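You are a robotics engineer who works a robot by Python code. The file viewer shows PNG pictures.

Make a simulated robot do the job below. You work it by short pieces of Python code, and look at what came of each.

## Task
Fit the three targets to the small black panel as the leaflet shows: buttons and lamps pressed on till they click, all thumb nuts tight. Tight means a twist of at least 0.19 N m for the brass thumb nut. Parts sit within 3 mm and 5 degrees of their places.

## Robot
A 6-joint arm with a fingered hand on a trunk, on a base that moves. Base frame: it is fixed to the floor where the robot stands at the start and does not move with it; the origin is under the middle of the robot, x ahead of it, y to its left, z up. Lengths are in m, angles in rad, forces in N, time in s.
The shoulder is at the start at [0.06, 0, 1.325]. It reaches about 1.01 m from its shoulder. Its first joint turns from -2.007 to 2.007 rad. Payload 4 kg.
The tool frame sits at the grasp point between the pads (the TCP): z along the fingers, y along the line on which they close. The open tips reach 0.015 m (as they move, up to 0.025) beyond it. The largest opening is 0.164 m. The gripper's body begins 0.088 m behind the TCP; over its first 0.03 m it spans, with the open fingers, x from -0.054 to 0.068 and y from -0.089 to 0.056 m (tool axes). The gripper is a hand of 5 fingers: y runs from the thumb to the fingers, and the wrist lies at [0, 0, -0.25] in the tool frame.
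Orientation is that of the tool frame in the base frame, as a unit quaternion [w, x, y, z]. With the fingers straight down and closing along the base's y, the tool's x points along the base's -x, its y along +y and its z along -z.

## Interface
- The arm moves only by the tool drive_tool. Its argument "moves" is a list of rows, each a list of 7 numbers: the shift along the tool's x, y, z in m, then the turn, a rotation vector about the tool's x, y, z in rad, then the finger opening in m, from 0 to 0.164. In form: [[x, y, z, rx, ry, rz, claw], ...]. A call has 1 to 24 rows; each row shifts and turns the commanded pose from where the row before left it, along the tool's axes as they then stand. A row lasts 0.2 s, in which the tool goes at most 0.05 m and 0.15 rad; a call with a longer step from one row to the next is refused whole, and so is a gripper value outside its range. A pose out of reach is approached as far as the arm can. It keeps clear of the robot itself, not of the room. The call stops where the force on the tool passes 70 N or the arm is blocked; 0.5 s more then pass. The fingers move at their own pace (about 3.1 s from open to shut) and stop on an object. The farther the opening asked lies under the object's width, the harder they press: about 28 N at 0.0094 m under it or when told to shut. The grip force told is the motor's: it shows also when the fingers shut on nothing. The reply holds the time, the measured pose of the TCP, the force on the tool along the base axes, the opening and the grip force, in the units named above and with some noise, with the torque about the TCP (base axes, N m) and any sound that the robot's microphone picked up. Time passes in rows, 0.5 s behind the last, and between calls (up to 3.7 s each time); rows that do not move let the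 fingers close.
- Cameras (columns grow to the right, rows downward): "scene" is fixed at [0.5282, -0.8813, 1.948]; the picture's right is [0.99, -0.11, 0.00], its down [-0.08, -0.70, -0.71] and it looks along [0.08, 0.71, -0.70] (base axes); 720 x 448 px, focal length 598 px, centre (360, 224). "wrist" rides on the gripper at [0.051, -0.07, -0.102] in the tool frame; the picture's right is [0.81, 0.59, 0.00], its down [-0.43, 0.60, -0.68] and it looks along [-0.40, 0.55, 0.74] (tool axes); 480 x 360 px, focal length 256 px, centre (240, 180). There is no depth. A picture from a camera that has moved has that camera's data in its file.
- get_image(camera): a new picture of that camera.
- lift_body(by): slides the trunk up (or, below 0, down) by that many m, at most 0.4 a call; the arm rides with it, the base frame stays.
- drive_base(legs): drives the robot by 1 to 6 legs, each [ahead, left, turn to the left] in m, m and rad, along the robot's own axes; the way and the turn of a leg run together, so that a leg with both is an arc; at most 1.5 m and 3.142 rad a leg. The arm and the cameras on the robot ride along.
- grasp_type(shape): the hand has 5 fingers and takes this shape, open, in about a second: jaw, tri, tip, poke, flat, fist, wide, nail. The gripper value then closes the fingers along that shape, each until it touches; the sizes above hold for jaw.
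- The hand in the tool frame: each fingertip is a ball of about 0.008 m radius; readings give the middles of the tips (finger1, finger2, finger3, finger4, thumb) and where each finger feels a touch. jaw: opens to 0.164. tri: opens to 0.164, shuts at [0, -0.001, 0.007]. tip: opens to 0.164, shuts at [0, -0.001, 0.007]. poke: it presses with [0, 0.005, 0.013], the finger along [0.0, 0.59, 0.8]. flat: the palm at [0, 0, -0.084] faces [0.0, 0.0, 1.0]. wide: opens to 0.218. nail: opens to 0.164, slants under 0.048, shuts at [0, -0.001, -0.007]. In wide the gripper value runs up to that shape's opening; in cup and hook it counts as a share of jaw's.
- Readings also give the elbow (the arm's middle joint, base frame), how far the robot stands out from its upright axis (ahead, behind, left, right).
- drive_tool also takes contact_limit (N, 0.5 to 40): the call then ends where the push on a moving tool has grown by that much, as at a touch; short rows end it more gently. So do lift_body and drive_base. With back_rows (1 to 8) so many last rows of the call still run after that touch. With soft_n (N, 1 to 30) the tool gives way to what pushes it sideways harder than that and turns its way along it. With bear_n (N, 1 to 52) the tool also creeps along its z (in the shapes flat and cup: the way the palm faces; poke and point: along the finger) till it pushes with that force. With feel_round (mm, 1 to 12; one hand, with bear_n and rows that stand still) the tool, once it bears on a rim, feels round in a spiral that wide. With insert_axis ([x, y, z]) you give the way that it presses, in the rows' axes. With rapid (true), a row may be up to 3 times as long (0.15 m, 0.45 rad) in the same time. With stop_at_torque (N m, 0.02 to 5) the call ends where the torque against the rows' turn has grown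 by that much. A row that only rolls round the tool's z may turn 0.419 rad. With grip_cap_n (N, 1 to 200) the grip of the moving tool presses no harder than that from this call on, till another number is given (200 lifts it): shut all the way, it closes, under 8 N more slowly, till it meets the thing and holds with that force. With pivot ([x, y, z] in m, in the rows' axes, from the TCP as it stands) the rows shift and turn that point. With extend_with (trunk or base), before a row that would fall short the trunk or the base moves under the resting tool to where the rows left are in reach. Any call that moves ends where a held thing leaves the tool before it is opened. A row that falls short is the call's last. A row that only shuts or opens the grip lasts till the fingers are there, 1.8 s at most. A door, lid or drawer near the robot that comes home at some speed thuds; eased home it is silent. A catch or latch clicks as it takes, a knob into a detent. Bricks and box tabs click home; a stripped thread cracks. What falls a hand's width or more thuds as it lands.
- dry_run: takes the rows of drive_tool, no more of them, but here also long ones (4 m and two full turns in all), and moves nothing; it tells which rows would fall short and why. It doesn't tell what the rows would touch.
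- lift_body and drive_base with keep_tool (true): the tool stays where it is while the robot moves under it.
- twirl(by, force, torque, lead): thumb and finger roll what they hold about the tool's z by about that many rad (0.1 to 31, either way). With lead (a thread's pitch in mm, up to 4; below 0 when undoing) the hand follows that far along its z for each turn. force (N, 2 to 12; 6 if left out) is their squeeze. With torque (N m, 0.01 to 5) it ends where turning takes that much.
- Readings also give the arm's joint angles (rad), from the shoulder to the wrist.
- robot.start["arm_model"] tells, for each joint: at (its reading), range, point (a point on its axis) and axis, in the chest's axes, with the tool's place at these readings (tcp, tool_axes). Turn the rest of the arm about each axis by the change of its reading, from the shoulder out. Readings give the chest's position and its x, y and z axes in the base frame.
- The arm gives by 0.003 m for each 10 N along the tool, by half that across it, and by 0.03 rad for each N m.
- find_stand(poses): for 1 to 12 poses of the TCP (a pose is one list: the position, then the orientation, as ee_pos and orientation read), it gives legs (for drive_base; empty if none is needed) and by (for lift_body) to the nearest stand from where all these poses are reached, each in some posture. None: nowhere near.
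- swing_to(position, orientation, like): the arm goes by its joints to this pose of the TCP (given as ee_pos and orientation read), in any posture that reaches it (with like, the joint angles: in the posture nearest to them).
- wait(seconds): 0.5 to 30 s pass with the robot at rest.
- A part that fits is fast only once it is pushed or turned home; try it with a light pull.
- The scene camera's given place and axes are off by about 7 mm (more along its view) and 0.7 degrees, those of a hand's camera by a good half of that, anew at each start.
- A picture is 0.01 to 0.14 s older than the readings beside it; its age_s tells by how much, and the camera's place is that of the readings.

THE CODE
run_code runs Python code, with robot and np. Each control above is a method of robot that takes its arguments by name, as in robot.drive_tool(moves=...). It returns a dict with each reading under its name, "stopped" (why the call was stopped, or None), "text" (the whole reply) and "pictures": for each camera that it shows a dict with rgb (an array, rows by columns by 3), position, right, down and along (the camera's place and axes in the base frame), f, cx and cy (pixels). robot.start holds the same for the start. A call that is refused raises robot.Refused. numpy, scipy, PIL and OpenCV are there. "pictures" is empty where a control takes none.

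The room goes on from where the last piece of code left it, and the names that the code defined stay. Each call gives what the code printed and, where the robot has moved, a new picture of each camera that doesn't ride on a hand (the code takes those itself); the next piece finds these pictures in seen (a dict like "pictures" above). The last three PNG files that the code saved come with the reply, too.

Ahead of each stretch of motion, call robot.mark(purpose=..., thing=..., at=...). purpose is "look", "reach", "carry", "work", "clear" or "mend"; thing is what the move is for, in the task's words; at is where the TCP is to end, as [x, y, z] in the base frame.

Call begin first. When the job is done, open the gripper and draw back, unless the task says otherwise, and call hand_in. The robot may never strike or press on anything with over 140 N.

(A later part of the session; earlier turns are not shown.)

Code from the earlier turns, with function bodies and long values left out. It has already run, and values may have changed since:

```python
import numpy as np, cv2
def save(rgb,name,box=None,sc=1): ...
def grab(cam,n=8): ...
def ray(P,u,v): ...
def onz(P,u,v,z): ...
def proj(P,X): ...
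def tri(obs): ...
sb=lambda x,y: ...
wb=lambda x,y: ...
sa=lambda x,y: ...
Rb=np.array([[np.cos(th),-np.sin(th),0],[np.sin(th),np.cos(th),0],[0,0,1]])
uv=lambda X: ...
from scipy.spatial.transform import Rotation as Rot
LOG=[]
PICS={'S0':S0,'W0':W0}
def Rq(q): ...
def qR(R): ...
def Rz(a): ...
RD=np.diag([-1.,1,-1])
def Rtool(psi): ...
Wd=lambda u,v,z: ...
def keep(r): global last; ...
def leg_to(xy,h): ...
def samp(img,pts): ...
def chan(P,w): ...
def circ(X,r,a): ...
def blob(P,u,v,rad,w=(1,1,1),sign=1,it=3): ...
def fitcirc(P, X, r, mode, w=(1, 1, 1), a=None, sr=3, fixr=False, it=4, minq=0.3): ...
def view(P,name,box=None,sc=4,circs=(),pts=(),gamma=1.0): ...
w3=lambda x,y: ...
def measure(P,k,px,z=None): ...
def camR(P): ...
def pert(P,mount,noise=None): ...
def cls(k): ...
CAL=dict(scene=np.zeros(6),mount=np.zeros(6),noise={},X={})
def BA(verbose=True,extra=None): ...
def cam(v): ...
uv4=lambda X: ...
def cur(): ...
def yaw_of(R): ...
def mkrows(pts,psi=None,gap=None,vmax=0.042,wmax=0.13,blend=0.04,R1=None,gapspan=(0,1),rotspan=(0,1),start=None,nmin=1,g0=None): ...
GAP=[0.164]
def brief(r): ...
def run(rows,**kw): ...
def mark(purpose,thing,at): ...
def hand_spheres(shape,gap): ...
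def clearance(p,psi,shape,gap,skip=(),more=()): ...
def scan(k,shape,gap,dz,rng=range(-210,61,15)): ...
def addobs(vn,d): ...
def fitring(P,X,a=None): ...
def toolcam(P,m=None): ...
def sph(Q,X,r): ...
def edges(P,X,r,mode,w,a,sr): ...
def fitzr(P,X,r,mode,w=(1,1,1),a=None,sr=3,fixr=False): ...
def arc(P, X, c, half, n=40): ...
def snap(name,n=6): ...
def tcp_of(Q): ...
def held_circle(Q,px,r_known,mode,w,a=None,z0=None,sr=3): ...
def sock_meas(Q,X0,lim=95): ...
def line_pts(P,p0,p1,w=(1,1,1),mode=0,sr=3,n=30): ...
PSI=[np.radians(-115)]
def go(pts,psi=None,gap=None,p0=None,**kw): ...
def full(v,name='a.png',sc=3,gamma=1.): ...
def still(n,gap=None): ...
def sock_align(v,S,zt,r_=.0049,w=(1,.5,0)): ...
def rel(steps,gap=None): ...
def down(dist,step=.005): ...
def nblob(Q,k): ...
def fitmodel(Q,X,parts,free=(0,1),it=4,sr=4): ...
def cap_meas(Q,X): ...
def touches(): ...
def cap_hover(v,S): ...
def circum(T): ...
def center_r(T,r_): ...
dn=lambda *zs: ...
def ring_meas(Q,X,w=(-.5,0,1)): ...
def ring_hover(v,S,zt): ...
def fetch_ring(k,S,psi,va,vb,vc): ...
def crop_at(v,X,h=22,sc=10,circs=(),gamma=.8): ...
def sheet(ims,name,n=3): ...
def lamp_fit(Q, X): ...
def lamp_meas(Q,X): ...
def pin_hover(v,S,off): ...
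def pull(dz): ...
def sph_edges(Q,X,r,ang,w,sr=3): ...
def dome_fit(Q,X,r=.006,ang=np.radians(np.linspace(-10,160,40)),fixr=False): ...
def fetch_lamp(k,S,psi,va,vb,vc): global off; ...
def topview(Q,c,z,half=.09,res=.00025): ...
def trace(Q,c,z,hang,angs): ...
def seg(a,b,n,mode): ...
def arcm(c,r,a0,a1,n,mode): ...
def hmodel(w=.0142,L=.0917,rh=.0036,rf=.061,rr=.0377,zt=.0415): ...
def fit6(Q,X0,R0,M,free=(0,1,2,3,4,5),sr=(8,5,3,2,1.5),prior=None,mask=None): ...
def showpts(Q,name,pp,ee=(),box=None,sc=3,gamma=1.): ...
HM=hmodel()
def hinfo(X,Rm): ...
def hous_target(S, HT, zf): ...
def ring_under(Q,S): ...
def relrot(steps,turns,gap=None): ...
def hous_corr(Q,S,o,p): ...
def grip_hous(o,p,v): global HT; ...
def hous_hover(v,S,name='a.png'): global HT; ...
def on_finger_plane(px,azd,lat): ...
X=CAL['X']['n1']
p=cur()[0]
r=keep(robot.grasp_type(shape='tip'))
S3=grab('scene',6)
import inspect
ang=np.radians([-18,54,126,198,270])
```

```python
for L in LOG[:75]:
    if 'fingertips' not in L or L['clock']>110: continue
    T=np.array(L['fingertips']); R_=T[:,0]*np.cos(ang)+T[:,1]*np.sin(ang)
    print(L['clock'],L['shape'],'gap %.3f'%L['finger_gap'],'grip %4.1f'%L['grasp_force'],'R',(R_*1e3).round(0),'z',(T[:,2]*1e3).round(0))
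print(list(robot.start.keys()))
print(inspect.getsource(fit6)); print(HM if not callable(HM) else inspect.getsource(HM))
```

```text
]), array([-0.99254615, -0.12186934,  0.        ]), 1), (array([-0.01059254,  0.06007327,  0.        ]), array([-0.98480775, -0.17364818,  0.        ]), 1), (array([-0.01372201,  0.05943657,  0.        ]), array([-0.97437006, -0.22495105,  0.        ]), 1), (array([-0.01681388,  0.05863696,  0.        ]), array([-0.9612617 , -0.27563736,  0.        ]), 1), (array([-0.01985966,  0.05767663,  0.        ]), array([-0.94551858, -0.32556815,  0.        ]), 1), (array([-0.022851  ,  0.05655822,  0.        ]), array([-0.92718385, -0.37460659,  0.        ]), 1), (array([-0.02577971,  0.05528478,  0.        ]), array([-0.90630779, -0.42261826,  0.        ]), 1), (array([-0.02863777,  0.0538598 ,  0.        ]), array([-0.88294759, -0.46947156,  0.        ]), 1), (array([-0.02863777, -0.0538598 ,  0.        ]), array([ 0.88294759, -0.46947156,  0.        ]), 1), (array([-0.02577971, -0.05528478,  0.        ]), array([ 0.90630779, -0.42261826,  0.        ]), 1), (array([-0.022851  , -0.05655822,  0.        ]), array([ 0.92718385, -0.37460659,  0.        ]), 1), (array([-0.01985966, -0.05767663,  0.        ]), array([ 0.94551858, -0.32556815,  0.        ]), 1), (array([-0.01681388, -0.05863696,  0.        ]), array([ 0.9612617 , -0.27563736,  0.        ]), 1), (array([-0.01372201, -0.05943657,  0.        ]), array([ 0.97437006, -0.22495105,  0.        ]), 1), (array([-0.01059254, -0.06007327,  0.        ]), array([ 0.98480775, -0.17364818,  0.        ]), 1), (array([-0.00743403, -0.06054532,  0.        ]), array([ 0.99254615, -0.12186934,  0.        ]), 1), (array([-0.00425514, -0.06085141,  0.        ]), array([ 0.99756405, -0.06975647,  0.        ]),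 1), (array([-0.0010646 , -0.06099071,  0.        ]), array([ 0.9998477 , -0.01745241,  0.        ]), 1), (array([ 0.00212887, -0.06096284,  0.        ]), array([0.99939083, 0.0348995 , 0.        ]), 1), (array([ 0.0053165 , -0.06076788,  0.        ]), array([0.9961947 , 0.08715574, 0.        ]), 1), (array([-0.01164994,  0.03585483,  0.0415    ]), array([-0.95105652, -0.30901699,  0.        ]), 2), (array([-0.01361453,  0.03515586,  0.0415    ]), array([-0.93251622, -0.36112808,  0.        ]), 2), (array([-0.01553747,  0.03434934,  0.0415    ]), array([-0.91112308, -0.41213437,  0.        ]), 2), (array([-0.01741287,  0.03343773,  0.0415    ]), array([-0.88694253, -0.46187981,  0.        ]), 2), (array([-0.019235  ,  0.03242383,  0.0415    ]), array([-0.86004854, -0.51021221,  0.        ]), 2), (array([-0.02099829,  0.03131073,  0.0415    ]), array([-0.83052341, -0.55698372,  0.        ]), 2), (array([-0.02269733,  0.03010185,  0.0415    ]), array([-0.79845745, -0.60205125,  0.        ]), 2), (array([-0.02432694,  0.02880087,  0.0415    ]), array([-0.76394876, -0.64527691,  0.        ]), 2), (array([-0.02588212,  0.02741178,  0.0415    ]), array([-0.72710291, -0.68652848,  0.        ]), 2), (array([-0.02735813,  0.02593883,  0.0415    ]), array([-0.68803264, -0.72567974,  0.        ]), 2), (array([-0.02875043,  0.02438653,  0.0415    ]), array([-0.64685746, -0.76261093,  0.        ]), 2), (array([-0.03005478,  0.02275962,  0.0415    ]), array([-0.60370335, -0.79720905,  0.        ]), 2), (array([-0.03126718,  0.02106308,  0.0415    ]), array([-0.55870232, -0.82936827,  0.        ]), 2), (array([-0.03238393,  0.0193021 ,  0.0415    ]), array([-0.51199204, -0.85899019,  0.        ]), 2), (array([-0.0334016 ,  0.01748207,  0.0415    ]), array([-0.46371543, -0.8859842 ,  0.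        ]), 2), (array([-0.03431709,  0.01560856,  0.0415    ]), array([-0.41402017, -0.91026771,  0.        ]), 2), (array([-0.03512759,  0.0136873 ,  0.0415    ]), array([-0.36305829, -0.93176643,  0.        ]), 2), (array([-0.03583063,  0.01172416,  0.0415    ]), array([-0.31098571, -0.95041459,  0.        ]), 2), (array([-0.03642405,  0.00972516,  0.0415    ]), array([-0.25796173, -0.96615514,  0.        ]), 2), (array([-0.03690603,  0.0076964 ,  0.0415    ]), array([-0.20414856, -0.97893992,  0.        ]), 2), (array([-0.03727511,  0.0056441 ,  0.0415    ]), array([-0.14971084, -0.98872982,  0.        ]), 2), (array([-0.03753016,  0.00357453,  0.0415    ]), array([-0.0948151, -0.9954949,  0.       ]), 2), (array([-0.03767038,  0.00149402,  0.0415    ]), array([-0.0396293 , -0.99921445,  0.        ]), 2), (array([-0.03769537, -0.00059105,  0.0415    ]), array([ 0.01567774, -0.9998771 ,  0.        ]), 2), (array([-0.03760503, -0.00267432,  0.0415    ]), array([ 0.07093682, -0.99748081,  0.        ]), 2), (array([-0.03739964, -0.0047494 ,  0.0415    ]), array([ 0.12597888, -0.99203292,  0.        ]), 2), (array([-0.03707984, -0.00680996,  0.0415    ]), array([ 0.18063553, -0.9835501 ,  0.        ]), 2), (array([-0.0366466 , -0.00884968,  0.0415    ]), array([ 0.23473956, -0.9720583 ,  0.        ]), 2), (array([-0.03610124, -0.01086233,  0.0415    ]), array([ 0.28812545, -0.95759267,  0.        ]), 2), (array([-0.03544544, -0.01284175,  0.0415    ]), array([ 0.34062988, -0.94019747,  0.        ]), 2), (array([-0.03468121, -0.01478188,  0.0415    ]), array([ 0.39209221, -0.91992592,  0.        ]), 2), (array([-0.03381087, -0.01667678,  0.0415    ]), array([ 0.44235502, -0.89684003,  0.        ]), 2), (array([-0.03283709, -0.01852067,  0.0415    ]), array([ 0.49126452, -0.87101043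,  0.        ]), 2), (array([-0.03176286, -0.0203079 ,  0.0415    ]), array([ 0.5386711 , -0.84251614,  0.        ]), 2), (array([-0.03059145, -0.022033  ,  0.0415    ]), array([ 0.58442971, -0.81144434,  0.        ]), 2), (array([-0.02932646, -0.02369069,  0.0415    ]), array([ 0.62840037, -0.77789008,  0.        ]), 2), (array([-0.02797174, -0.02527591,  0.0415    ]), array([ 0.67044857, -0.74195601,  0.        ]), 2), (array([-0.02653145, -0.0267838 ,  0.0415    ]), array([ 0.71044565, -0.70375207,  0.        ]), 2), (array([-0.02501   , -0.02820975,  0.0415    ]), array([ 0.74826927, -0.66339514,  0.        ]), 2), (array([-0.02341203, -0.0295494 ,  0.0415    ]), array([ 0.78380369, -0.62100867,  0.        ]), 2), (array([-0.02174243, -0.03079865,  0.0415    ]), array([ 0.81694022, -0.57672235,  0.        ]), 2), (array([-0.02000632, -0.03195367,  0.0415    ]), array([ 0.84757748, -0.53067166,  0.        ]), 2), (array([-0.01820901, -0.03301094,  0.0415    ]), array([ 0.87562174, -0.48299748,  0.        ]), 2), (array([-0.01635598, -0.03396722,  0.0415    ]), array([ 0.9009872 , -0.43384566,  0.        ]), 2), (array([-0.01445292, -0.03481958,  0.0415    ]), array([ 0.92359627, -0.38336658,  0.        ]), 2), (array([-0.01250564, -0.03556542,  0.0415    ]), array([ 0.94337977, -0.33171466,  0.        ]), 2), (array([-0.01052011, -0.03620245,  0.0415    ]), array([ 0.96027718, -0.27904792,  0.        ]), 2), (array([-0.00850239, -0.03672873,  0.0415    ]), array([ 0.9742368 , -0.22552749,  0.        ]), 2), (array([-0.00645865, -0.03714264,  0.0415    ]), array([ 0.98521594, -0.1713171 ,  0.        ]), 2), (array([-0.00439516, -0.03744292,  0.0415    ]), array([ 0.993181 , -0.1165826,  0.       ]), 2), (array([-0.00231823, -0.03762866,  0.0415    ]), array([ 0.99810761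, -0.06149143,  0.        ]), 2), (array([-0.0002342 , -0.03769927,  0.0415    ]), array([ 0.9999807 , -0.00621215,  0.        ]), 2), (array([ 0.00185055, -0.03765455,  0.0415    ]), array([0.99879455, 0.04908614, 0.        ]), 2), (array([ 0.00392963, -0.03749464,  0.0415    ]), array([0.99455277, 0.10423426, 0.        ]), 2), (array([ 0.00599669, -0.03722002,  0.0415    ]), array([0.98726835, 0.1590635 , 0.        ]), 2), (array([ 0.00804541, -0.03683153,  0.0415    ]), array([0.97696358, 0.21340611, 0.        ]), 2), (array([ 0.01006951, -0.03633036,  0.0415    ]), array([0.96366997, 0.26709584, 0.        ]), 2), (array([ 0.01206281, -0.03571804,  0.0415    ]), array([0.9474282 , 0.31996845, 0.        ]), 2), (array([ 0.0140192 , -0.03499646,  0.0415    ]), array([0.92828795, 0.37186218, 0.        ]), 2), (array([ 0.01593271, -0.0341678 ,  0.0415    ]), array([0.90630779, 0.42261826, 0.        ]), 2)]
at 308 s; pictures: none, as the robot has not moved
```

```python
for L in LOG[:75]:
    if 'fingertips' not in L or L['clock']>110: continue
    T=np.array(L['fingertips']); R_=T[:,0]*np.cos(ang)+T[:,1]*np.sin(ang)
    print(L['clock'],L['shape'],'gap %.3f'%L['finger_gap'],'grip %4.1f'%L['grasp_force'],'R',(R_*1e3).round(0),'z',(T[:,2]*1e3).round(0))
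print(list(robot.start.keys()))
print(sorted(PICS.keys(),key=lambda s:(s[0],int(''.join(c for c in s if c.isdigit()) or 0)))[-16:])
for k in ['W82','W83','W84','W85','W86']:
    if k in PICS: print(k,uv4(PICS[k]['ee']))
ims=[view(cam(k),'t.png',None,1,gamma=.8) for k in ['W77','W78','W81','W82','W85','W86'] if k in PICS]
sheet(ims,'a.png',3)
Q=cam('S3'); view(Q,'b.png',(235,135,400,310),6,gamma=.8)
```

```text
2.1 jaw gap 0.164 grip  0.0 R [90. 91. 90. 90. 90.] z [7. 7. 7. 7. 7.]
3.0 tri gap 0.164 grip  0.1 R [116.  91.  90. 116.  90.] z [-9.  7.  7. -9.  7.]
6.5 tri gap 0.099 grip  0.1 R [119.  56.  56. 119.  58.] z [-12.   5.   7. -11.   8.]
8.9 tri gap 0.042 grip  0.1 R [114.  29.  28. 115.  27.] z [-8.  6.  6. -8.  6.]
10.4 tri gap 0.036 grip  0.0 R [107.  23.  22. 108.  21.] z [-2.  5.  6. -3.  4.]
11.8 tri gap 0.020 grip 14.2 R [109.  17.  18. 109.  17.] z [-3.  6.  6. -4.  6.]
15.4 tri gap 0.020 grip 13.6 R [103.  18.  18.  95.  17.] z [2. 6. 6. 5. 6.]
16.6 tri gap 0.020 grip 13.8 R [103.  17.  18.  94.  17.] z [2. 6. 6. 5. 6.]
18.5 tri gap 0.020 grip 14.1 R [103.  17.  18.  94.  17.] z [2. 6. 6. 5. 6.]
20.8 tri gap 0.038 grip  0.0 R [118.  27.  28. 119.  26.] z [-11.   7.   6. -11.   7.]
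26.1 tri gap 0.038 grip  0.0 R [117.  27.  28. 119.  26.] z [-12.   7.   6. -11.   7.]
29.1 tri gap 0.021 grip 13.8 R [ 98.  17.  17. 102.  17.] z [3. 6. 6. 1. 6.]
33.7 tri gap 0.021 grip 13.9 R [94. 16. 16. 94. 17.] z [5. 6. 5. 6. 6.]
35.8 tri gap 0.020 grip 14.3 R [94. 16. 16. 94. 18.] z [5. 6. 5. 6. 6.]
37.5 tri gap 0.037 grip  0.1 R [119.  27.  27. 117.  27.] z [-11.   7.   6. -10.   7.]
42.1 tri gap 0.037 grip  0.0 R [119.  27.  27. 119.  27.] z [-11.   7.   6. -11.   7.]
44.7 tri gap 0.021 grip 10.2 R [103.  18.  18. 101.  17.] z [1. 6. 5. 1. 6.]
48.5 tri gap 0.021 grip  9.8 R [99. 17. 17. 94. 17.] z [2. 6. 5. 5. 6.]
50.4 tri gap 0.020 grip 11.3 R [99. 17. 18. 94. 17.] z [2. 6. 6. 5. 6.]
52.1 tri gap 0.039 grip  0.0 R [114.  28.  27. 118.  27.] z [ -5.   6.   6. -11.   6.]
55.2 tri gap 0.064 grip  0.1 R [119.  40.  40. 118.  39.] z [-10.   6.   6. -11.   7.]
57.9 tri gap 0.047 grip 28.2 R [101.  30.  30. 101.  28.] z [1. 6. 5. 1. 6.]
62.6 tri gap 0.047 grip 28.4 R [94. 30. 29. 95. 28.] z [4. 6. 5. 5. 6.]
64.9 tri gap 0.048 grip 27.9 R [94. 30. 28. 95. 29.] z [4. 4. 5. 5. 4.]
66.8 tri gap 0.048 grip 28.0 R [94. 30. 28. 95. 29.] z [4. 4. 5. 5. 4.]
67.9 tri gap 0.048 grip 27.5 R [94. 30. 28. 95. 28.] z [4. 4. 5. 5. 4.]
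69.8 tri gap 0.064 grip  0.1 R [117.  40.  39. 119.  40.] z [ -9.   8.   6. -10.   6.]
75.7 tri gap 0.064 grip  0.0 R [118.  40.  39. 117.  40.] z [-10.   8.   6.  -9.   6.]
78.5 tri gap 0.047 grip 27.9 R [102.  30.  31. 101.  28.] z [1. 6. 6. 1. 4.]
83.6 tri gap 0.047 grip 28.3 R [94. 30. 31. 94. 28.] z [5. 6. 6. 5. 4.]
84.1 tri gap 0.047 grip 28.0 R [94. 30. 31. 94. 28.] z [5. 6. 6. 5. 4.]
86.2 tri gap 0.047 grip 27.7 R [94. 30. 31. 94. 28.] z [5. 6. 6. 5. 4.]
88.1 tri gap 0.047 grip 28.0 R [94. 29. 31. 94. 28.] z [5. 5. 5. 5. 6.]
89.8 tri gap 0.049 grip 28.1 R [94. 26. 29. 94. 30.] z [5. 3. 4. 5. 6.]
90.9 tri gap 0.047 grip 28.1 R [94. 28. 31. 94. 29.] z [5. 5. 5. 5. 6.]
91.8 tri gap 0.047 grip 27.9 R [94. 28. 31. 94. 30.] z [5. 5. 5. 5. 6.]
108.8 tri gap 0.047 grip 28.6 R [94. 26. 28. 94. 32.] z [5. 4. 4. 5. 6.]
['stopped', 'text', 'clock', 'ee_pos', 'orientation', 'force', 'torque', 'finger_gap', 'grasp_force', 'shape', 'fingertips', 'joint angles', 'elbow', 'trunk travel left (down, up)', 'robot x, y, heading', 'stands out', 'chest position', 'chest axes', 'pictures', 'arm_model']
['W72', 'W73', 'W74', 'W75', 'W76', 'W77', 'W78', 'W79', 'W80', 'W81', 'W82', 'W83', 'W84', 'W85', 'W86', 'W87']
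W82 [0.6141 0.1902 0.9337]
W83 [ 0.6066 -0.0771  0.8918]
W84 [ 0.6066 -0.0764  0.8787]
W85 [ 0.6071 -0.0774  0.8584]
W86 [ 0.6072 -0.0773  0.8581]
at 308 s; pictures: t.png, a.png, b.png
```

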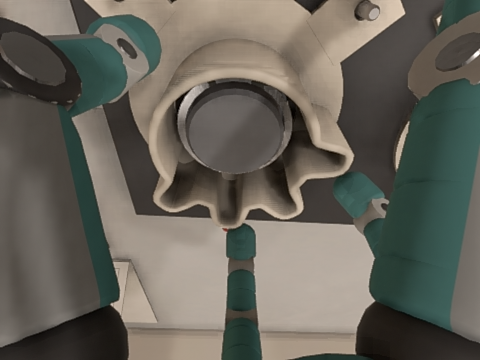

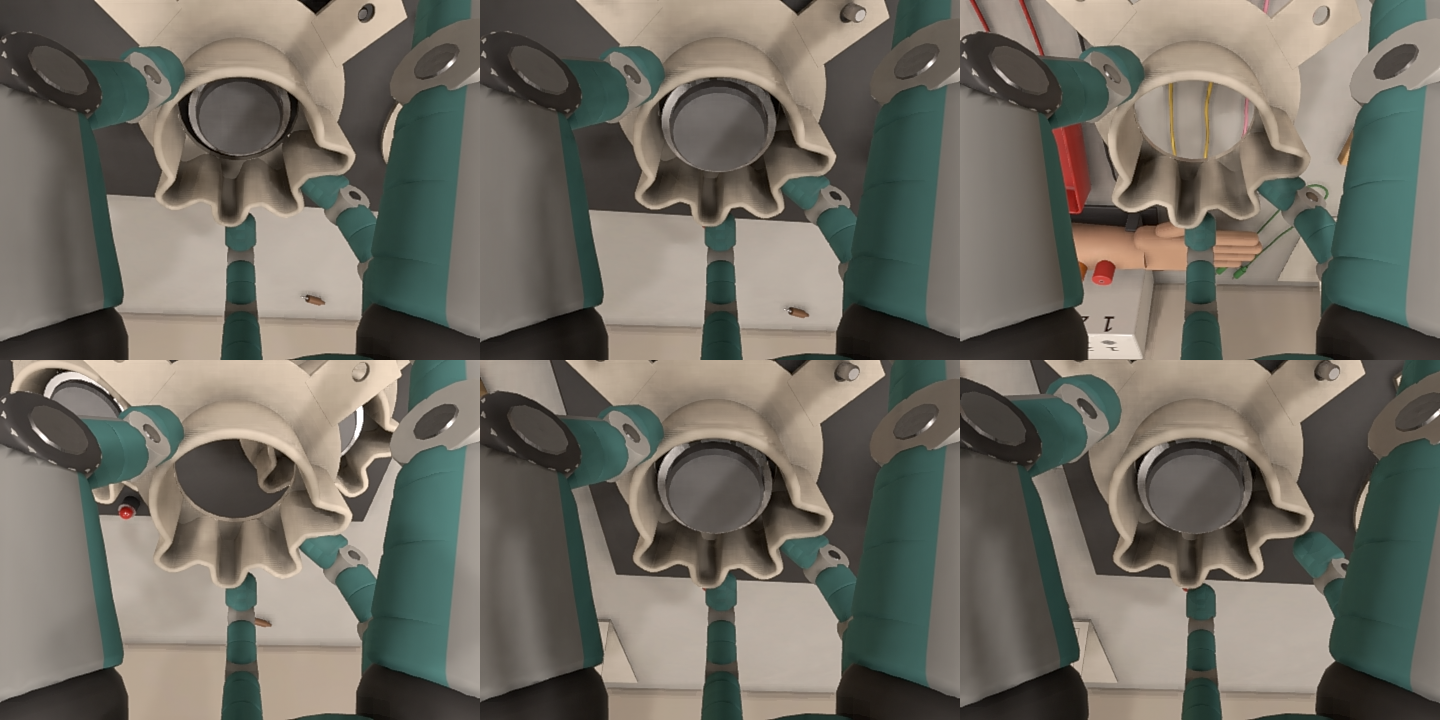

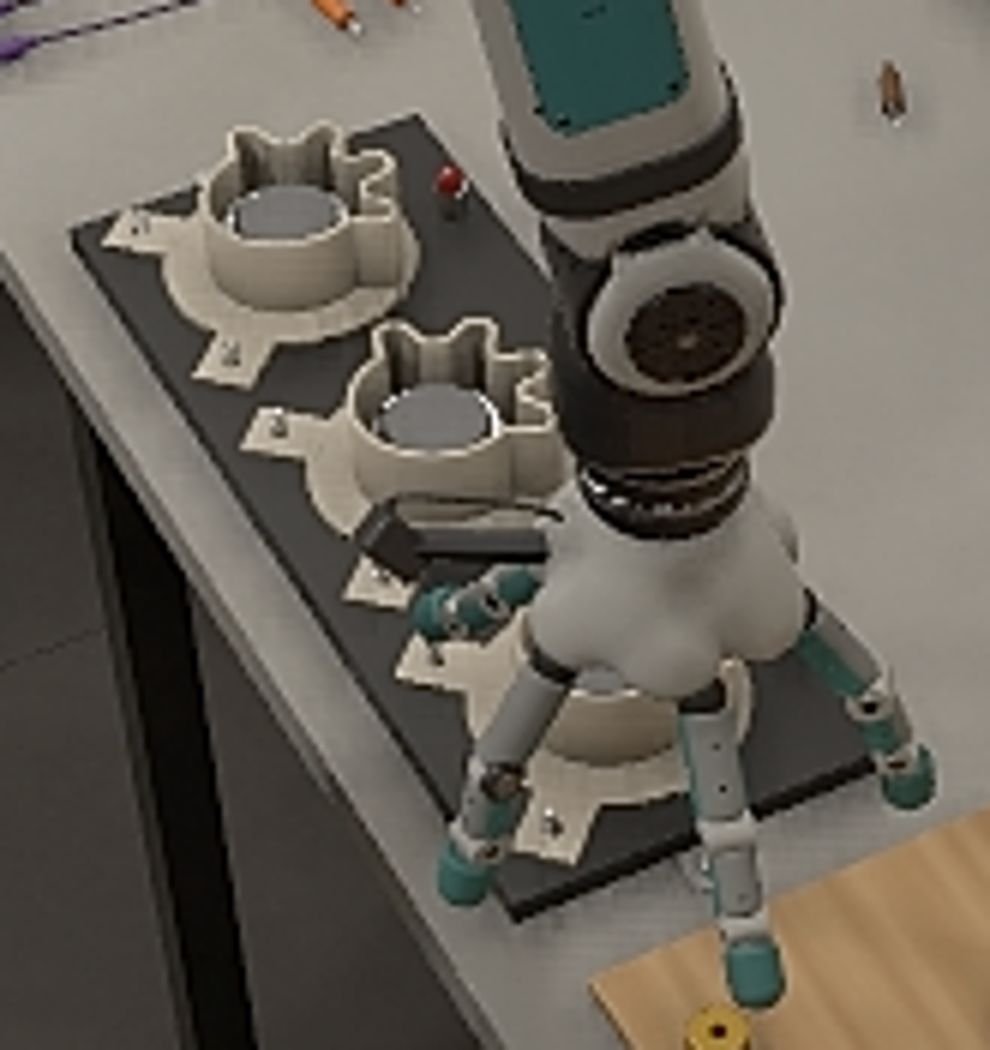

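```python
TC={k:uv4(CAL['X'][k])[:2] for k in 'ABC'}
STUD={k+s:np.array(TC[k])+[-.055,sg*.055] for k in 'ABC' for s,sg in(('-',-1),('+',1))}
def seg(a,b,n): return [np.array(a)+(np.array(b)-np.array(a))*t for t in np.linspace(0,1,n)]
def handpts(Rt=.019,ab=0.):
    S=[]
    for a in np.radians([-90,54,126]):
        dR=Rt-.017
        pl=seg((Rt,.006),(.033+dR*.85,-.012),6)+seg((.033+dR*.85,-.012),(.049+dR*.5,-.042),9)+seg((.049+dR*.5,-.042),(.043,-.094),6)
        for s in ([0] if ab==0 else [-ab,ab]):
            for R_,z in pl:
                t=s*(z+.094)/.1
                S.append([R_*np.cos(a)-t*np.sin(a),R_*np.sin(a)+t*np.cos(a),z,.0095 if z<0 else .007,0])
    for a in np.radians([-18,198]):
        for tip in[(.094,.005),(.106,-.001),(.118,-.011)]:
            mid=((tip[0]+.043)/2+.004,(tip[1]-.094)/2-.002)
            for R_,z in seg(tip,mid,12): S.append([R_*np.cos(a),R_*np.sin(a),z,.009,1])
    return np.array(S)
def d_housing(U):
    best=np.full(len(U),1.)
    for k,c in TC.items():
        q=U[:,:2]-c; d=np.linalg.norm(q,axis=1)-.039
        for a in np.radians([-45,-2,42,88]):
            e=np.array([np.cos(a),np.sin(a)]); t=np.clip(q@e,0,.047); d=np.minimum(d,np.linalg.norm(q-t[:,None]*e,axis=1)-.009)
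        h=U[:,2]-.8635
        best=np.minimum(best,np.where((d<0)&(h<0),np.maximum(d,h),np.hypot(np.maximum(d,0),np.maximum(h,0))))
    return best
def d_floor(U,skip,nuts):
    zf=np.where(U[:,0]<.47,0,.8045)
    zf=np.where((U[:,0]>.51)&(U[:,0]<.71)&(U[:,1]>-.175)&(U[:,1]<.35),.8215,zf)
    zf=np.where((U[:,0]>.50)&(U[:,1]<-.195),.8155,zf)
    d=U[:,2]-zf
    for k,c in STUD.items():
        if k==skip: continue
        r_=.0125 if k in nuts else .003
        d=np.minimum(d,np.hypot(np.maximum(np.linalg.norm(U[:,:2]-c,axis=1)-r_,0),np.maximum(U[:,2]-.835,0)))
    return d
def Rlean(psi,lean,ldir):
    # bench-frame tool rotation: top of the hand leans by `lean` toward bench angle ldir (all deg)
    ax=np.array([-np.sin(np.radians(ldir)),np.cos(np.radians(ldir)),0])
    return Rot.from_rotvec(ax*np.radians(lean)).as_matrix()@Rz(np.radians(psi))@RD
def clr(st,psi,lean,ldir,zc=.8315,S=None,nuts=()):
    S=HP if S is None else S
    R=Rlean(psi,lean,ldir); U=(S[:,:3]-[0,0,.0065])@R.T+np.r_[STUD[st],zc]
    dh=d_housing(U)-S[:,3]; df=d_floor(U,st,nuts)-S[:,3]
    return dh[S[:,4]==0].min(),dh[S[:,4]==1].min(),df[S[:,4]==1].min()
HP=handpts(.019,.005)
for st in ['A-','B-','B+','C+']:
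    for lean in [0,5,10,15]:
        res=[]
        for psi in range(-360,0,3):
            for ld in ([0] if lean==0 else range(90,271,15)):
                c=clr(st,psi,lean,ld,nuts=list(STUD)); res.append((min(c),psi,ld,c))
        res.sort(key=lambda x:-x[0]); out=[]
        for r_ in res:
            if all(abs((r_[1]-o[1]+180)%360-180)>35 for o in out): out.append(r_)
            if len(out)==3: break
        print(st,lean,[(o[1],'th',(o[1]+270)%360,'ld',o[2],(np.array(o[3])*1e3).round(1).tolist()) for o in out])
```

```text
A- 0 [(-45, 'th', 225, 'ld', 0, [-1.3, 76.2, 8.5]), (-264, 'th', 6, 'ld', 0, [0.7, -2.6, 2.2]), (-120, 'th', 150, 'ld', 0, [0.7, -2.6, 2.2])]
A- 5 [(-261, 'th', 9, 'ld', 240, [2.0, 2.3, 2.7]), (-117, 'th', 153, 'ld', 240, [2.0, 2.3, 2.7]), (-45, 'th', 225, 'ld', 225, [1.8, 79.4, 6.0])]
A- 10 [(-45, 'th', 225, 'ld', 210, [4.1, 81.9, 7.6]), (-261, 'th', 9, 'ld', 210, [4.1, 5.0, 3.9]), (-117, 'th', 153, 'ld', 210, [4.1, 5.0, 3.7])]
A- 15 [(-261, 'th', 9, 'ld', 210, [6.6, 6.6, 7.2]), (-45, 'th', 225, 'ld', 210, [6.6, 84.5, 7.2]), (-342, 'th', 288, 'ld', 225, [3.4, 6.0, 19.7])]
B- 0 [(-120, 'th', 150, 'ld', 0, [0.7, -2.6, 2.2]), (-339, 'th', 291, 'ld', 0, [-4.8, -0.9, 2.5]), (-195, 'th', 75, 'ld', 0, [-4.8, -0.9, 2.5])]
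B- 5 [(-117, 'th', 153, 'ld', 240, [2.0, 2.3, 2.7]), (-339, 'th', 291, 'ld', 210, [-1.4, -0.4, 9.8]), (-195, 'th', 75, 'ld', 210, [-1.4, -0.4, 9.8])]
B- 10 [(-117, 'th', 153, 'ld', 210, [4.1, 5.0, 3.7]), (-342, 'th', 288, 'ld', 210, [0.5, 5.0, 16.6]), (-198, 'th', 72, 'ld', 210, [0.5, 5.0, 16.6])]
B- 15 [(-342, 'th', 288, 'ld', 225, [3.4, 6.0, 19.7]), (-198, 'th', 72, 'ld', 225, [3.4, 6.0, 19.7]), (-117, 'th', 153, 'ld', 270, [6.5, 1.8, 2.2])]
B+ 0 [(-63, 'th', 207, 'ld', 0, [-3.3, 1.2, -2.7]), (-348, 'th', 282, 'ld', 0, [-3.1, -4.0, 2.5]), (-204, 'th', 66, 'ld', 0, [-3.1, -4.0, 2.5])]
B+ 5 [(-63, 'th', 207, 'ld', 150, [0.7, 3.2, 1.5]), (-345, 'th', 285, 'ld', 150, [-1.4, 1.2, 9.8]), (-201, 'th', 69, 'ld', 150, [-1.4, 1.2, 9.8])]
B+ 10 [(-63, 'th', 207, 'ld', 150, [4.1, 5.0, 3.7]), (-345, 'th', 285, 'ld', 135, [1.7, 1.8, 14.6]), (-201, 'th', 69, 'ld', 135, [1.7, 1.8, 13.1])]
B+ 15 [(-342, 'th', 288, 'ld', 135, [3.4, 7.5, 19.7]), (-198, 'th', 72, 'ld', 135, [3.4, 7.5, 19.7]), (-60, 'th', 210, 'ld', 180, [5.3, 3.7, 1.4])]
C+ 0 [(-279, 'th', 351, 'ld', 0, [-3.3, 1.2, -2.7]), (-135, 'th', 135, 'ld', 0, [-3.3, 61.6, 19.5]), (-63, 'th', 207, 'ld', 0, [-3.3, 1.2, -2.7])]
C+ 5 [(-135, 'th', 135, 'ld', 165, [0.9, 64.3, 21.2]), (-279, 'th', 351, 'ld', 150, [0.7, 3.2, 1.5]), (-63, 'th', 207, 'ld', 150, [0.7, 3.2, 1.5])]
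C+ 10 [(-135, 'th', 135, 'ld', 150, [4.1, 67.5, 18.6]), (-279, 'th', 351, 'ld', 150, [4.1, 5.0, 3.9]), (-63, 'th', 207, 'ld', 150, [4.1, 5.0, 3.7])]
C+ 15 [(-279, 'th', 351, 'ld', 150, [6.6, 6.6, 7.5]), (-135, 'th', 135, 'ld', 150, [6.6, 70.1, 18.2]), (-342, 'th', 288, 'ld', 135, [3.4, 7.5, 19.7])]
at 308 s; pictures: none, as the robot has not moved
```

```python
HP=handpts(.019,.005)
for st,psi in[('A-',-45),('B-',-117),('B+',-63),('C+',-135)]:
    print(st,[(zc,(np.array(clr(st,psi,0,0,zc=zc,nuts=list(STUD)))*1e3).round(1).tolist()) for zc in(.845,.84,.836,.832)])
X=CAL['X']['n1']; print(uv4(X))
tgt=np.r_[X[:2],.832]
mark('reach','thumb nut',tgt)
r=go([tgt+[0,0,.05],tgt+[0,0,.028]],psi=-45,gap=.037,vmax=.02,nmin=9,gapspan=(0,.01),tail=dn(.005,.004,.002))
Q=snap('W88'); Q=cam('W88')
o=fitcirc(Q,X,.003,-1,sr=4); print(uv4(o['X']),o['r'],o['rms'],o['n'])
view(Q,'a.png',None,2,circs=[(X,.0125),(X,.003)],gamma=.8)
crop_at('W88',X,h=40,sc=10,circs=[(X,.0125),(X,.003)])
```

```text
A- [(0.845, [1.6, 80.3, 22.0]), (0.84, [0.4, 78.7, 17.0]), (0.836, [-0.4, 77.5, 13.0]), (0.832, [-1.2, 76.4, 9.0])]
B- [(0.845, [1.6, 3.4, 6.3]), (0.84, [0.4, 2.5, 3.0]), (0.836, [-0.4, 1.8, 0.8]), (0.832, [-1.2, 1.3, -2.3])]
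B+ [(0.845, [1.6, 3.4, 6.3]), (0.84, [0.4, 2.5, 3.0]), (0.836, [-1.2, 1.8, 0.8]), (0.832, [-3.1, 1.3, -2.3])]
C+ [(0.845, [1.6, 65.5, 33.0]), (0.84, [0.4, 64.0, 28.0]), (0.836, [-1.2, 62.9, 24.0]), (0.832, [-3.1, 61.7, 20.0])]
[ 0.5499 -0.265   0.8288]
t 311.7 uvz [ 0.5475 -0.2654  0.8473] psi -45.0 tilt [-2. -8.] F [0.1, 0.0, 0.7] T [-0.04, -0.01, 0.03] gap 0.1629 grip 0.1 q7 -1.14 stop None
   > joints allow a turn about the tool's z of: [4.189, -1.92]
[ 0.55   -0.2646  0.8288] 0.0034054813800032005 0.10296818811422578 72
at 312 s; pictures: scene, a.png, t.png
```

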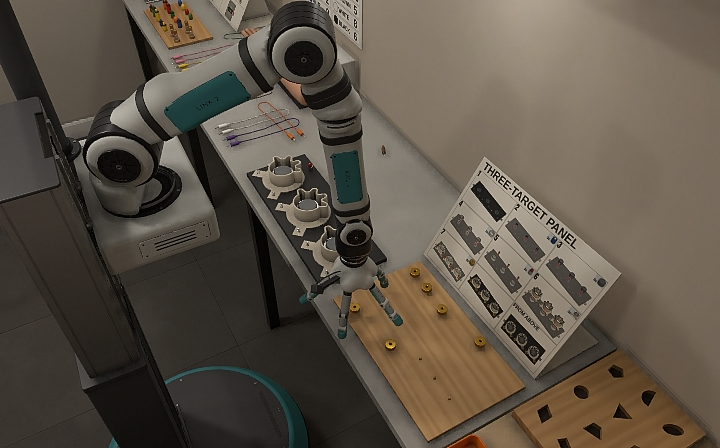

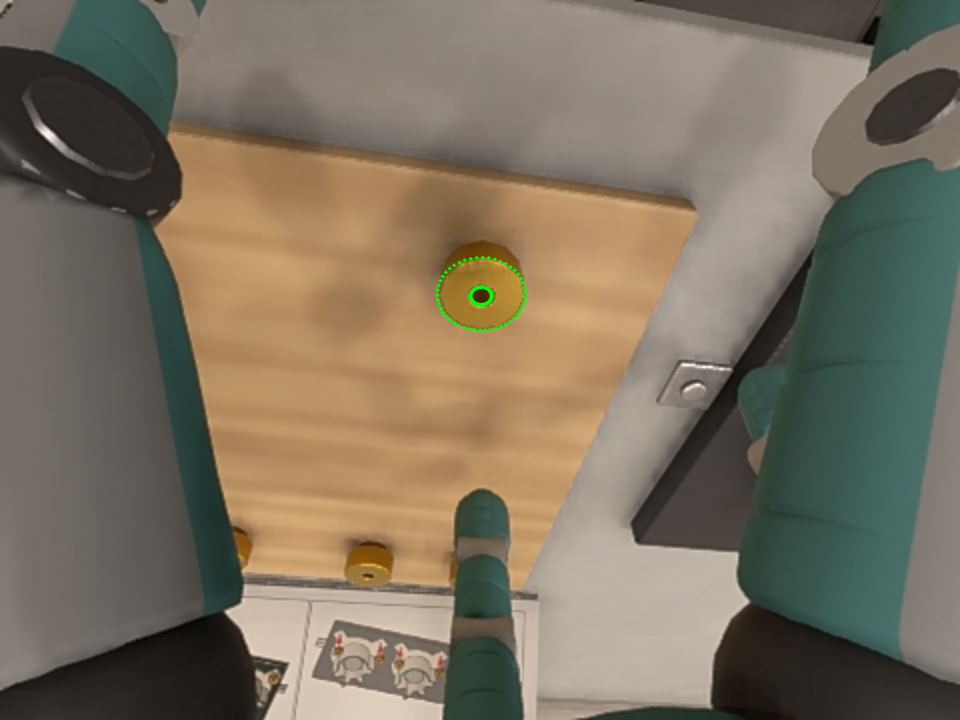

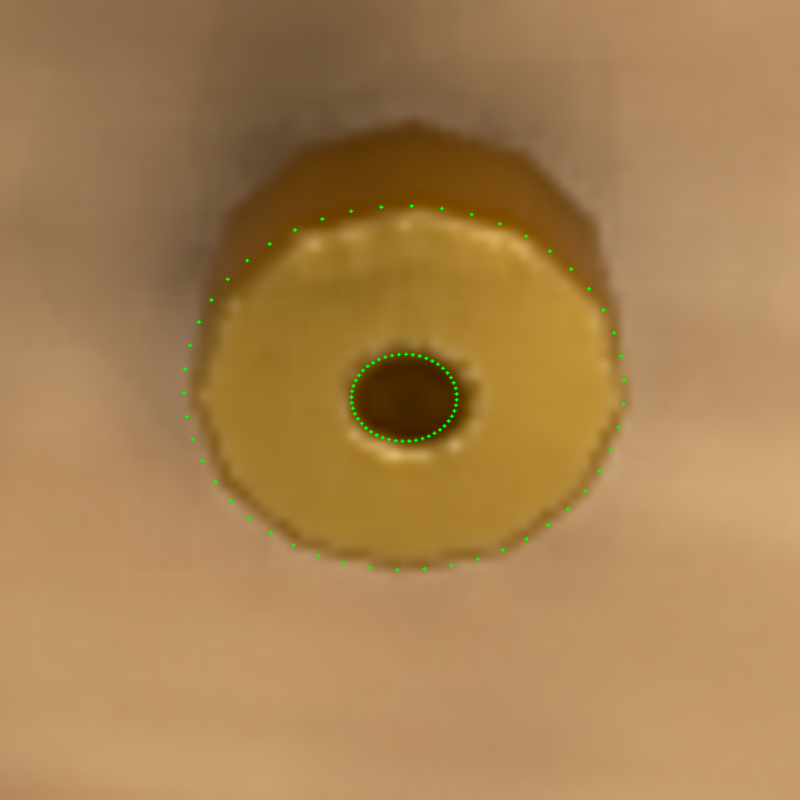

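```python
def dn(*zs,gap=None): return [[0,0,z,0,0,0,GAP[0] if gap is None else gap] for z in zs]
Xn=o['X']; d=np.r_[Xn[:2],.832]-cur()[0]; print(uv4(cur()[0]+d),d@Rb)
w=np.array([.12,.2,.22,.2,.14,.08,.04])
r=run(rel([d*x for x in w],gap=.034)+still(1,.034)+still(1,0.)+still(2,0.),grip_cap_n=10)
print(r['fingertips']); print(touches())
Q=snap('W89'); Q=cam('W89')
view(Q,'a.png',None,2,circs=[(Xn,.0125),(Xn,.0034)],gamma=.8)
crop_at('W89',Xn,h=50,sc=8,circs=[(Xn,.0125),(Xn,.0034)])
```

```text
[ 0.55   -0.2646  0.832 ] [ 0.00251348  0.00076494 -0.0153    ]
t 316.8 uvz [ 0.5508 -0.2649  0.8314] psi -45.0 tilt [-2. -8.] F [-0.9, 0.2, -0.2] T [0.02, 0.0, 0.01] gap 0.0215 grip 9.7 q7 -1.127 stop None
   > mean force: [-0.08, 0.08, 0.12]
   > touch: [-, [0.0046, 0.0085, 0.0063], [-0.0045, 0.0074, 0.0067], -, [0.0, -0.0149, 0.0061]]
   > joints allow a turn about the tool's z of: [4.189, -1.92]
[[0.0986, -0.0318, 0.0013], [0.0099, 0.0117, 0.0063], [-0.0091, 0.012, 0.0063], [-0.0965, -0.0311, 0.0018], [0.0005, -0.021, 0.0057]]
[[ 0.0046  0.0085  0.0063]
 [-0.0045  0.0074  0.0067]
 [ 0.     -0.0149  0.0061]]
at 317 s; pictures: scene, a.png, t.png
```

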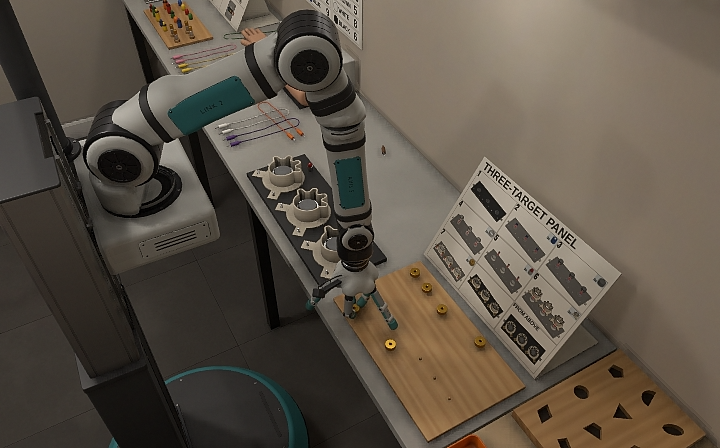

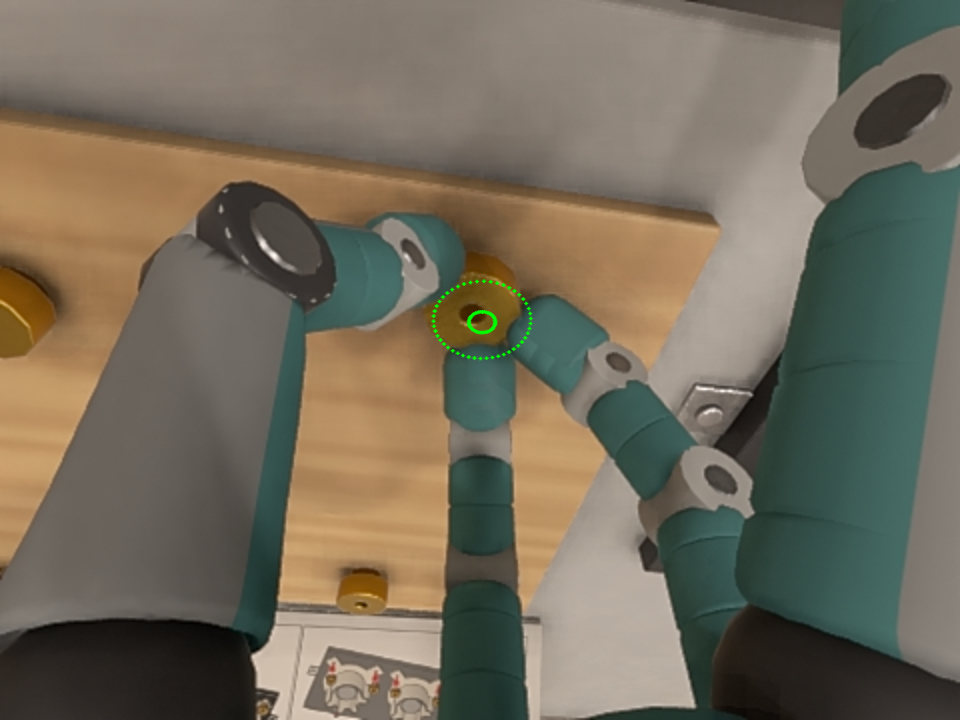

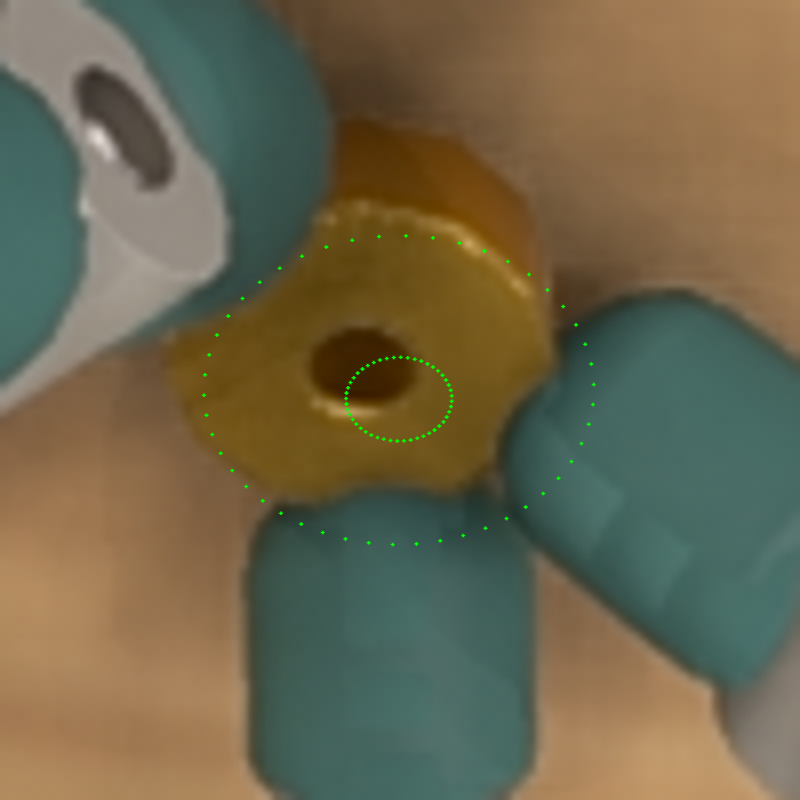

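```python
def nut_in_hand(v,zt=.0027,c0=(0,-.003),show=True):
    T=toolcam(PICS[v]); 
    # tool z points down: nut top face at tool z=zt
    best=None
    o=fitcirc(T,[c0[0],c0[1],zt],.0033,-1,sr=5,it=5)
    return o
o1=nut_in_hand('W89'); print(o1['X'],o1['r'],o1['rms'],o1['n'])
off=Rtool(PSI[0])@np.r_[o1['X'][:2],0]
sA=Wd(*STUD['A-'],.834)
tgt=np.r_[sA[:2]-off[:2],.850]
mark('carry','thumb nut',tgt)
p=cur()[0]
r=go([p+[0,0,.042],tgt+[0,0,.034],tgt+[0,0,.024]],vmax=.03,blend=.035,tail=dn(.005,.003,.002))
print(r['fingertips'],touches())
Q=snap('W90'); Q=cam('W90')
o1=nut_in_hand('W90'); print(o1['X'],o1['r'],o1['rms'],o1['n'])
view(Q,'a.png',None,2,circs=[(sA,.003),(sA-[0,0,.0127],.003)],gamma=.8)
crop_at('W90',sA,h=50,sc=8,circs=[(sA,.002),(sA-[0,0,.0127],.003)])
```

```text
[-0.00068538 -0.00362355  0.0027    ] 0.0032309190373818867 0.10142840458746613 72
t 319.7 uvz [ 0.5423 -0.1323  0.8643] psi -45.0 tilt [-2. -8.] F [0.1, 0.1, -1.3] T [0.01, 0.03, 0.03] gap 0.0215 grip 9.5 q7 -0.749 stop None
   > touch: [-, [0.0045, 0.0079, 0.0065], [-0.0045, 0.0072, 0.0063], -, [0.0002, -0.0157, 0.0057]]
   > joints allow a turn about the tool's z of: [4.014, -2.618]
[[0.0891, -0.0292, 0.0049], [0.0085, 0.0113, 0.0057], [-0.0091, 0.0107, 0.0064], [-0.0917, -0.03, 0.0054], [0.0005, -0.021, 0.0057]] [[ 0.0045  0.0079  0.0065]
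 [-0.0045  0.0072  0.0063]
 [ 0.0002 -0.0157  0.0057]]
[-0.00082086 -0.00377664  0.0027    ] 0.003203129974191151 0.10007894917653803 72
at 320 s; pictures: scene, a.png, t.png
```

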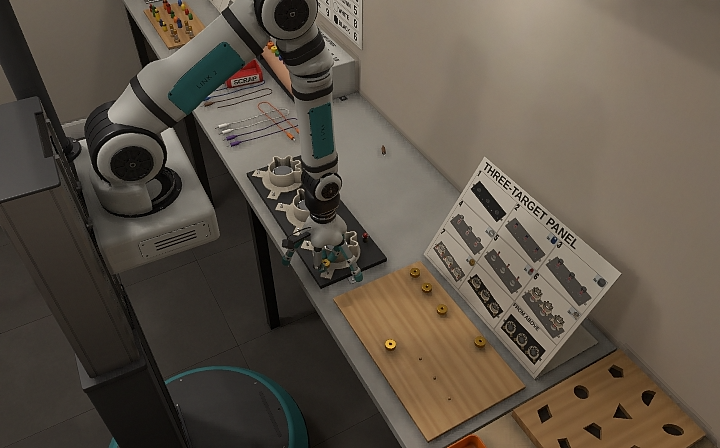

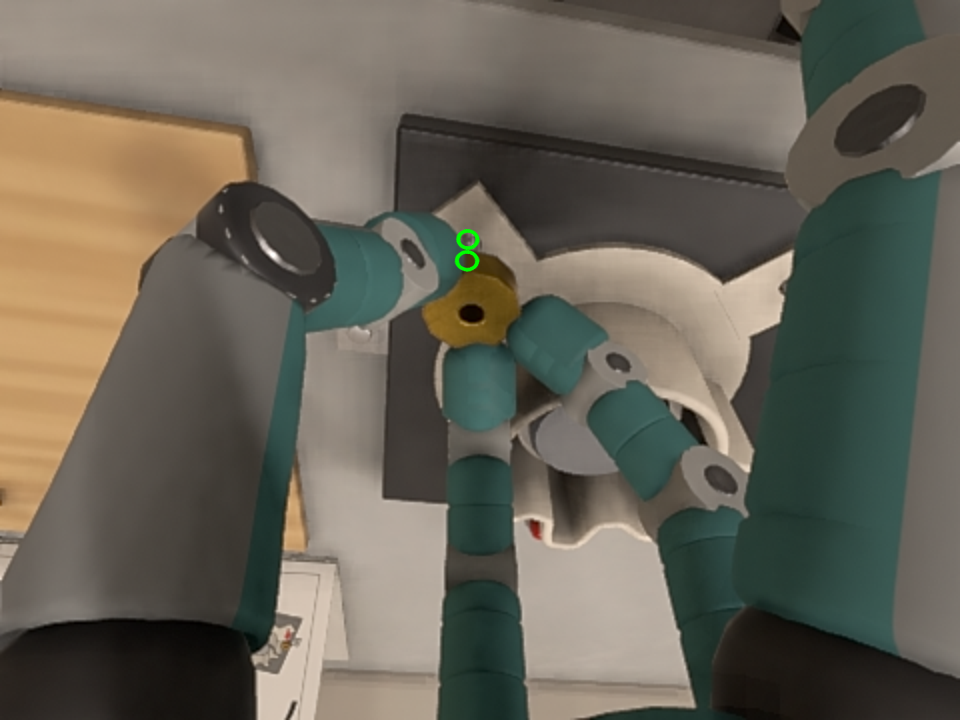

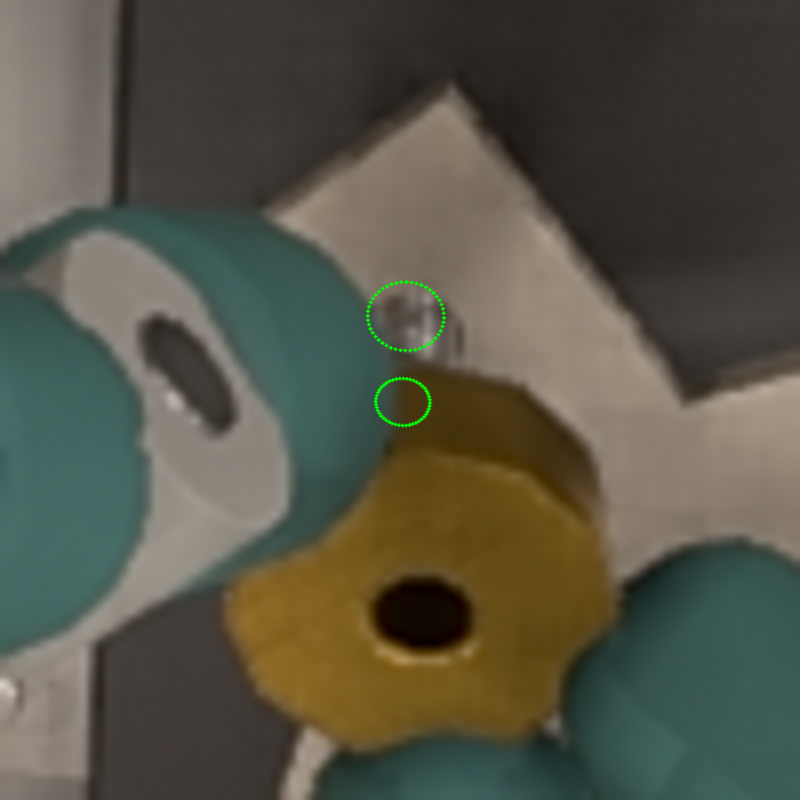

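```python
Q=cam('W90')
Pn=onz(Q,*o1['px'],PICS['W90']['ee'][2]-.0027) if False else None
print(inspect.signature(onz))
def nut_world(v,o,zt=.0027):
    Q=cam(v); T=toolcam(PICS[v])
    Mq=np.array([Q['right'],Q['down'],Q['along']]).T; Mt=np.array([T['right'],T['down'],T['along']]).T
    R=Mq@Mt.T; p=np.array(Q['position'])-R@np.array(T['position'])
    return p+R@o['X'],p,R
N,p_,R_=nut_world('W90',o1); print('nut top',uv4(N),'tcp',uv4(p_),'stud',STUD['A-'])
b=sA-[0,0,.0127]
ims=[crop_at('W90',b,h=14,sc=20,gamma=1.),crop_at('W90',b,h=14,sc=20,circs=[(b,.003),(b,.0042,(255,0,0))],gamma=1.),
     crop_at('W87',b,h=14,sc=20,gamma=1.),]
Q=cam('W87'); print(proj(Q,b),proj(Q,sA))
ims[2]=view(Q,'t.png',(320,0,348,28),20,circs=[(b,.003),(sA,.002,(255,0,0))])
sheet(ims,'a.png',3)
```

```text
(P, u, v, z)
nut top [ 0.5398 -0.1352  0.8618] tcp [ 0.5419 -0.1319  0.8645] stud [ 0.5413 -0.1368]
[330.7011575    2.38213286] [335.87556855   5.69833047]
at 320 s; pictures: t.png, a.png
```

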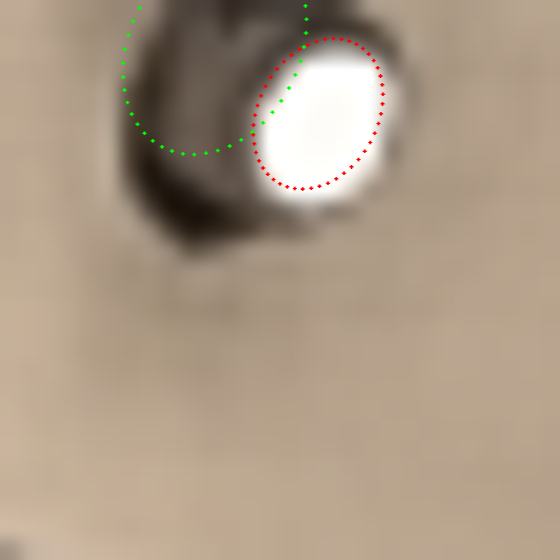

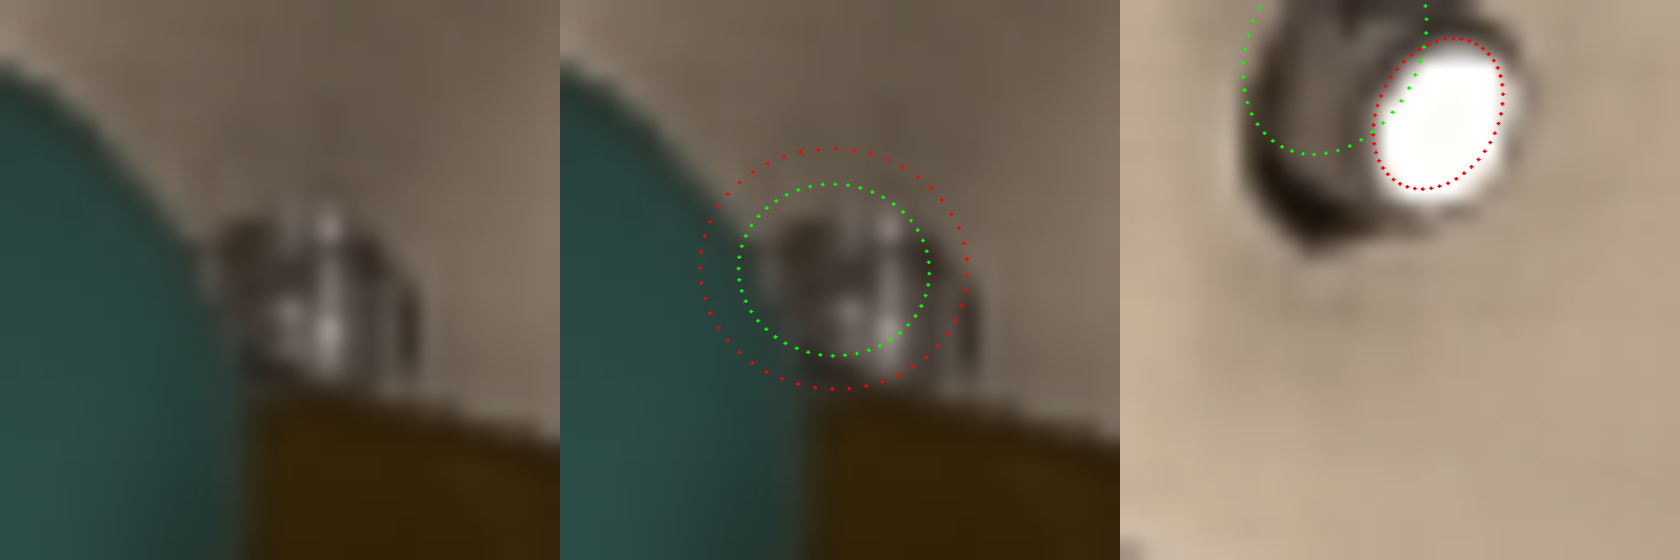

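```python
c=Rb@np.array([.0020,-.0007,0])
rows=rel([c*.5+[0,0,-.003],c*.5+[0,0,-.004],[0,0,-.003]]+[[0,0,-.0015]]*8)
r=run(rows,contact_limit=2.5)
print(r['fingertips'],touches())
Q=snap('W91'); Q=cam('W91')
o1=nut_in_hand('W91'); print(o1['X'],o1['r'],o1['rms'],o1['n'])
N,p_,R_=nut_world('W91',o1); print('nut top',uv4(N),'tcp',uv4(p_),'stud',STUD['A-'])
view(Q,'a.png',None,2,gamma=.8)
crop_at('W91',sA,h=50,sc=8,circs=[(sA,.002),(sA-[0,0,.0127],.003)])
```

```text
t 322.8 uvz [ 0.5443 -0.134   0.8411] psi -45.0 tilt [-3. -4.] F [1.1, -0.1, -1.7] T [-0.02, 0.0, 0.01] gap 0.0217 grip 10.1 q7 -0.66 stop stopped in row 11: the force on the tool changed by as much as was asked; the commanded pose now lies on the row's line, as far along as the tool got
   > touch: [-, [0.0063, 0.007, 0.0065], [-0.005, 0.0064, 0.0057], -, [0.0001, -0.0165, 0.0056]]
   > joints allow a turn about the tool's z of: [4.712, -4.363]
   > stopped in row 11: the force on the tool changed by as much as was asked; the commanded pose now lies on the row's line, as far along as the tool got
[[0.0891, -0.0292, 0.0049], [0.0104, 0.0105, 0.0059], [-0.0091, 0.0107, 0.0064], [-0.0917, -0.03, 0.0054], [0.0005, -0.021, 0.0057]] [[ 0.0063  0.007   0.0065]
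 [-0.005   0.0064  0.0057]
 [ 0.0001 -0.0165  0.0056]]
[-0.00055396 -0.00397467  0.0027    ] 0.0032635017625933273 0.09834063667129517 72
nut top [ 0.5417 -0.1369  0.8388] tcp [ 0.5442 -0.1337  0.8415] stud [ 0.5413 -0.1368]
at 323 s; pictures: scene, a.png, t.png
```

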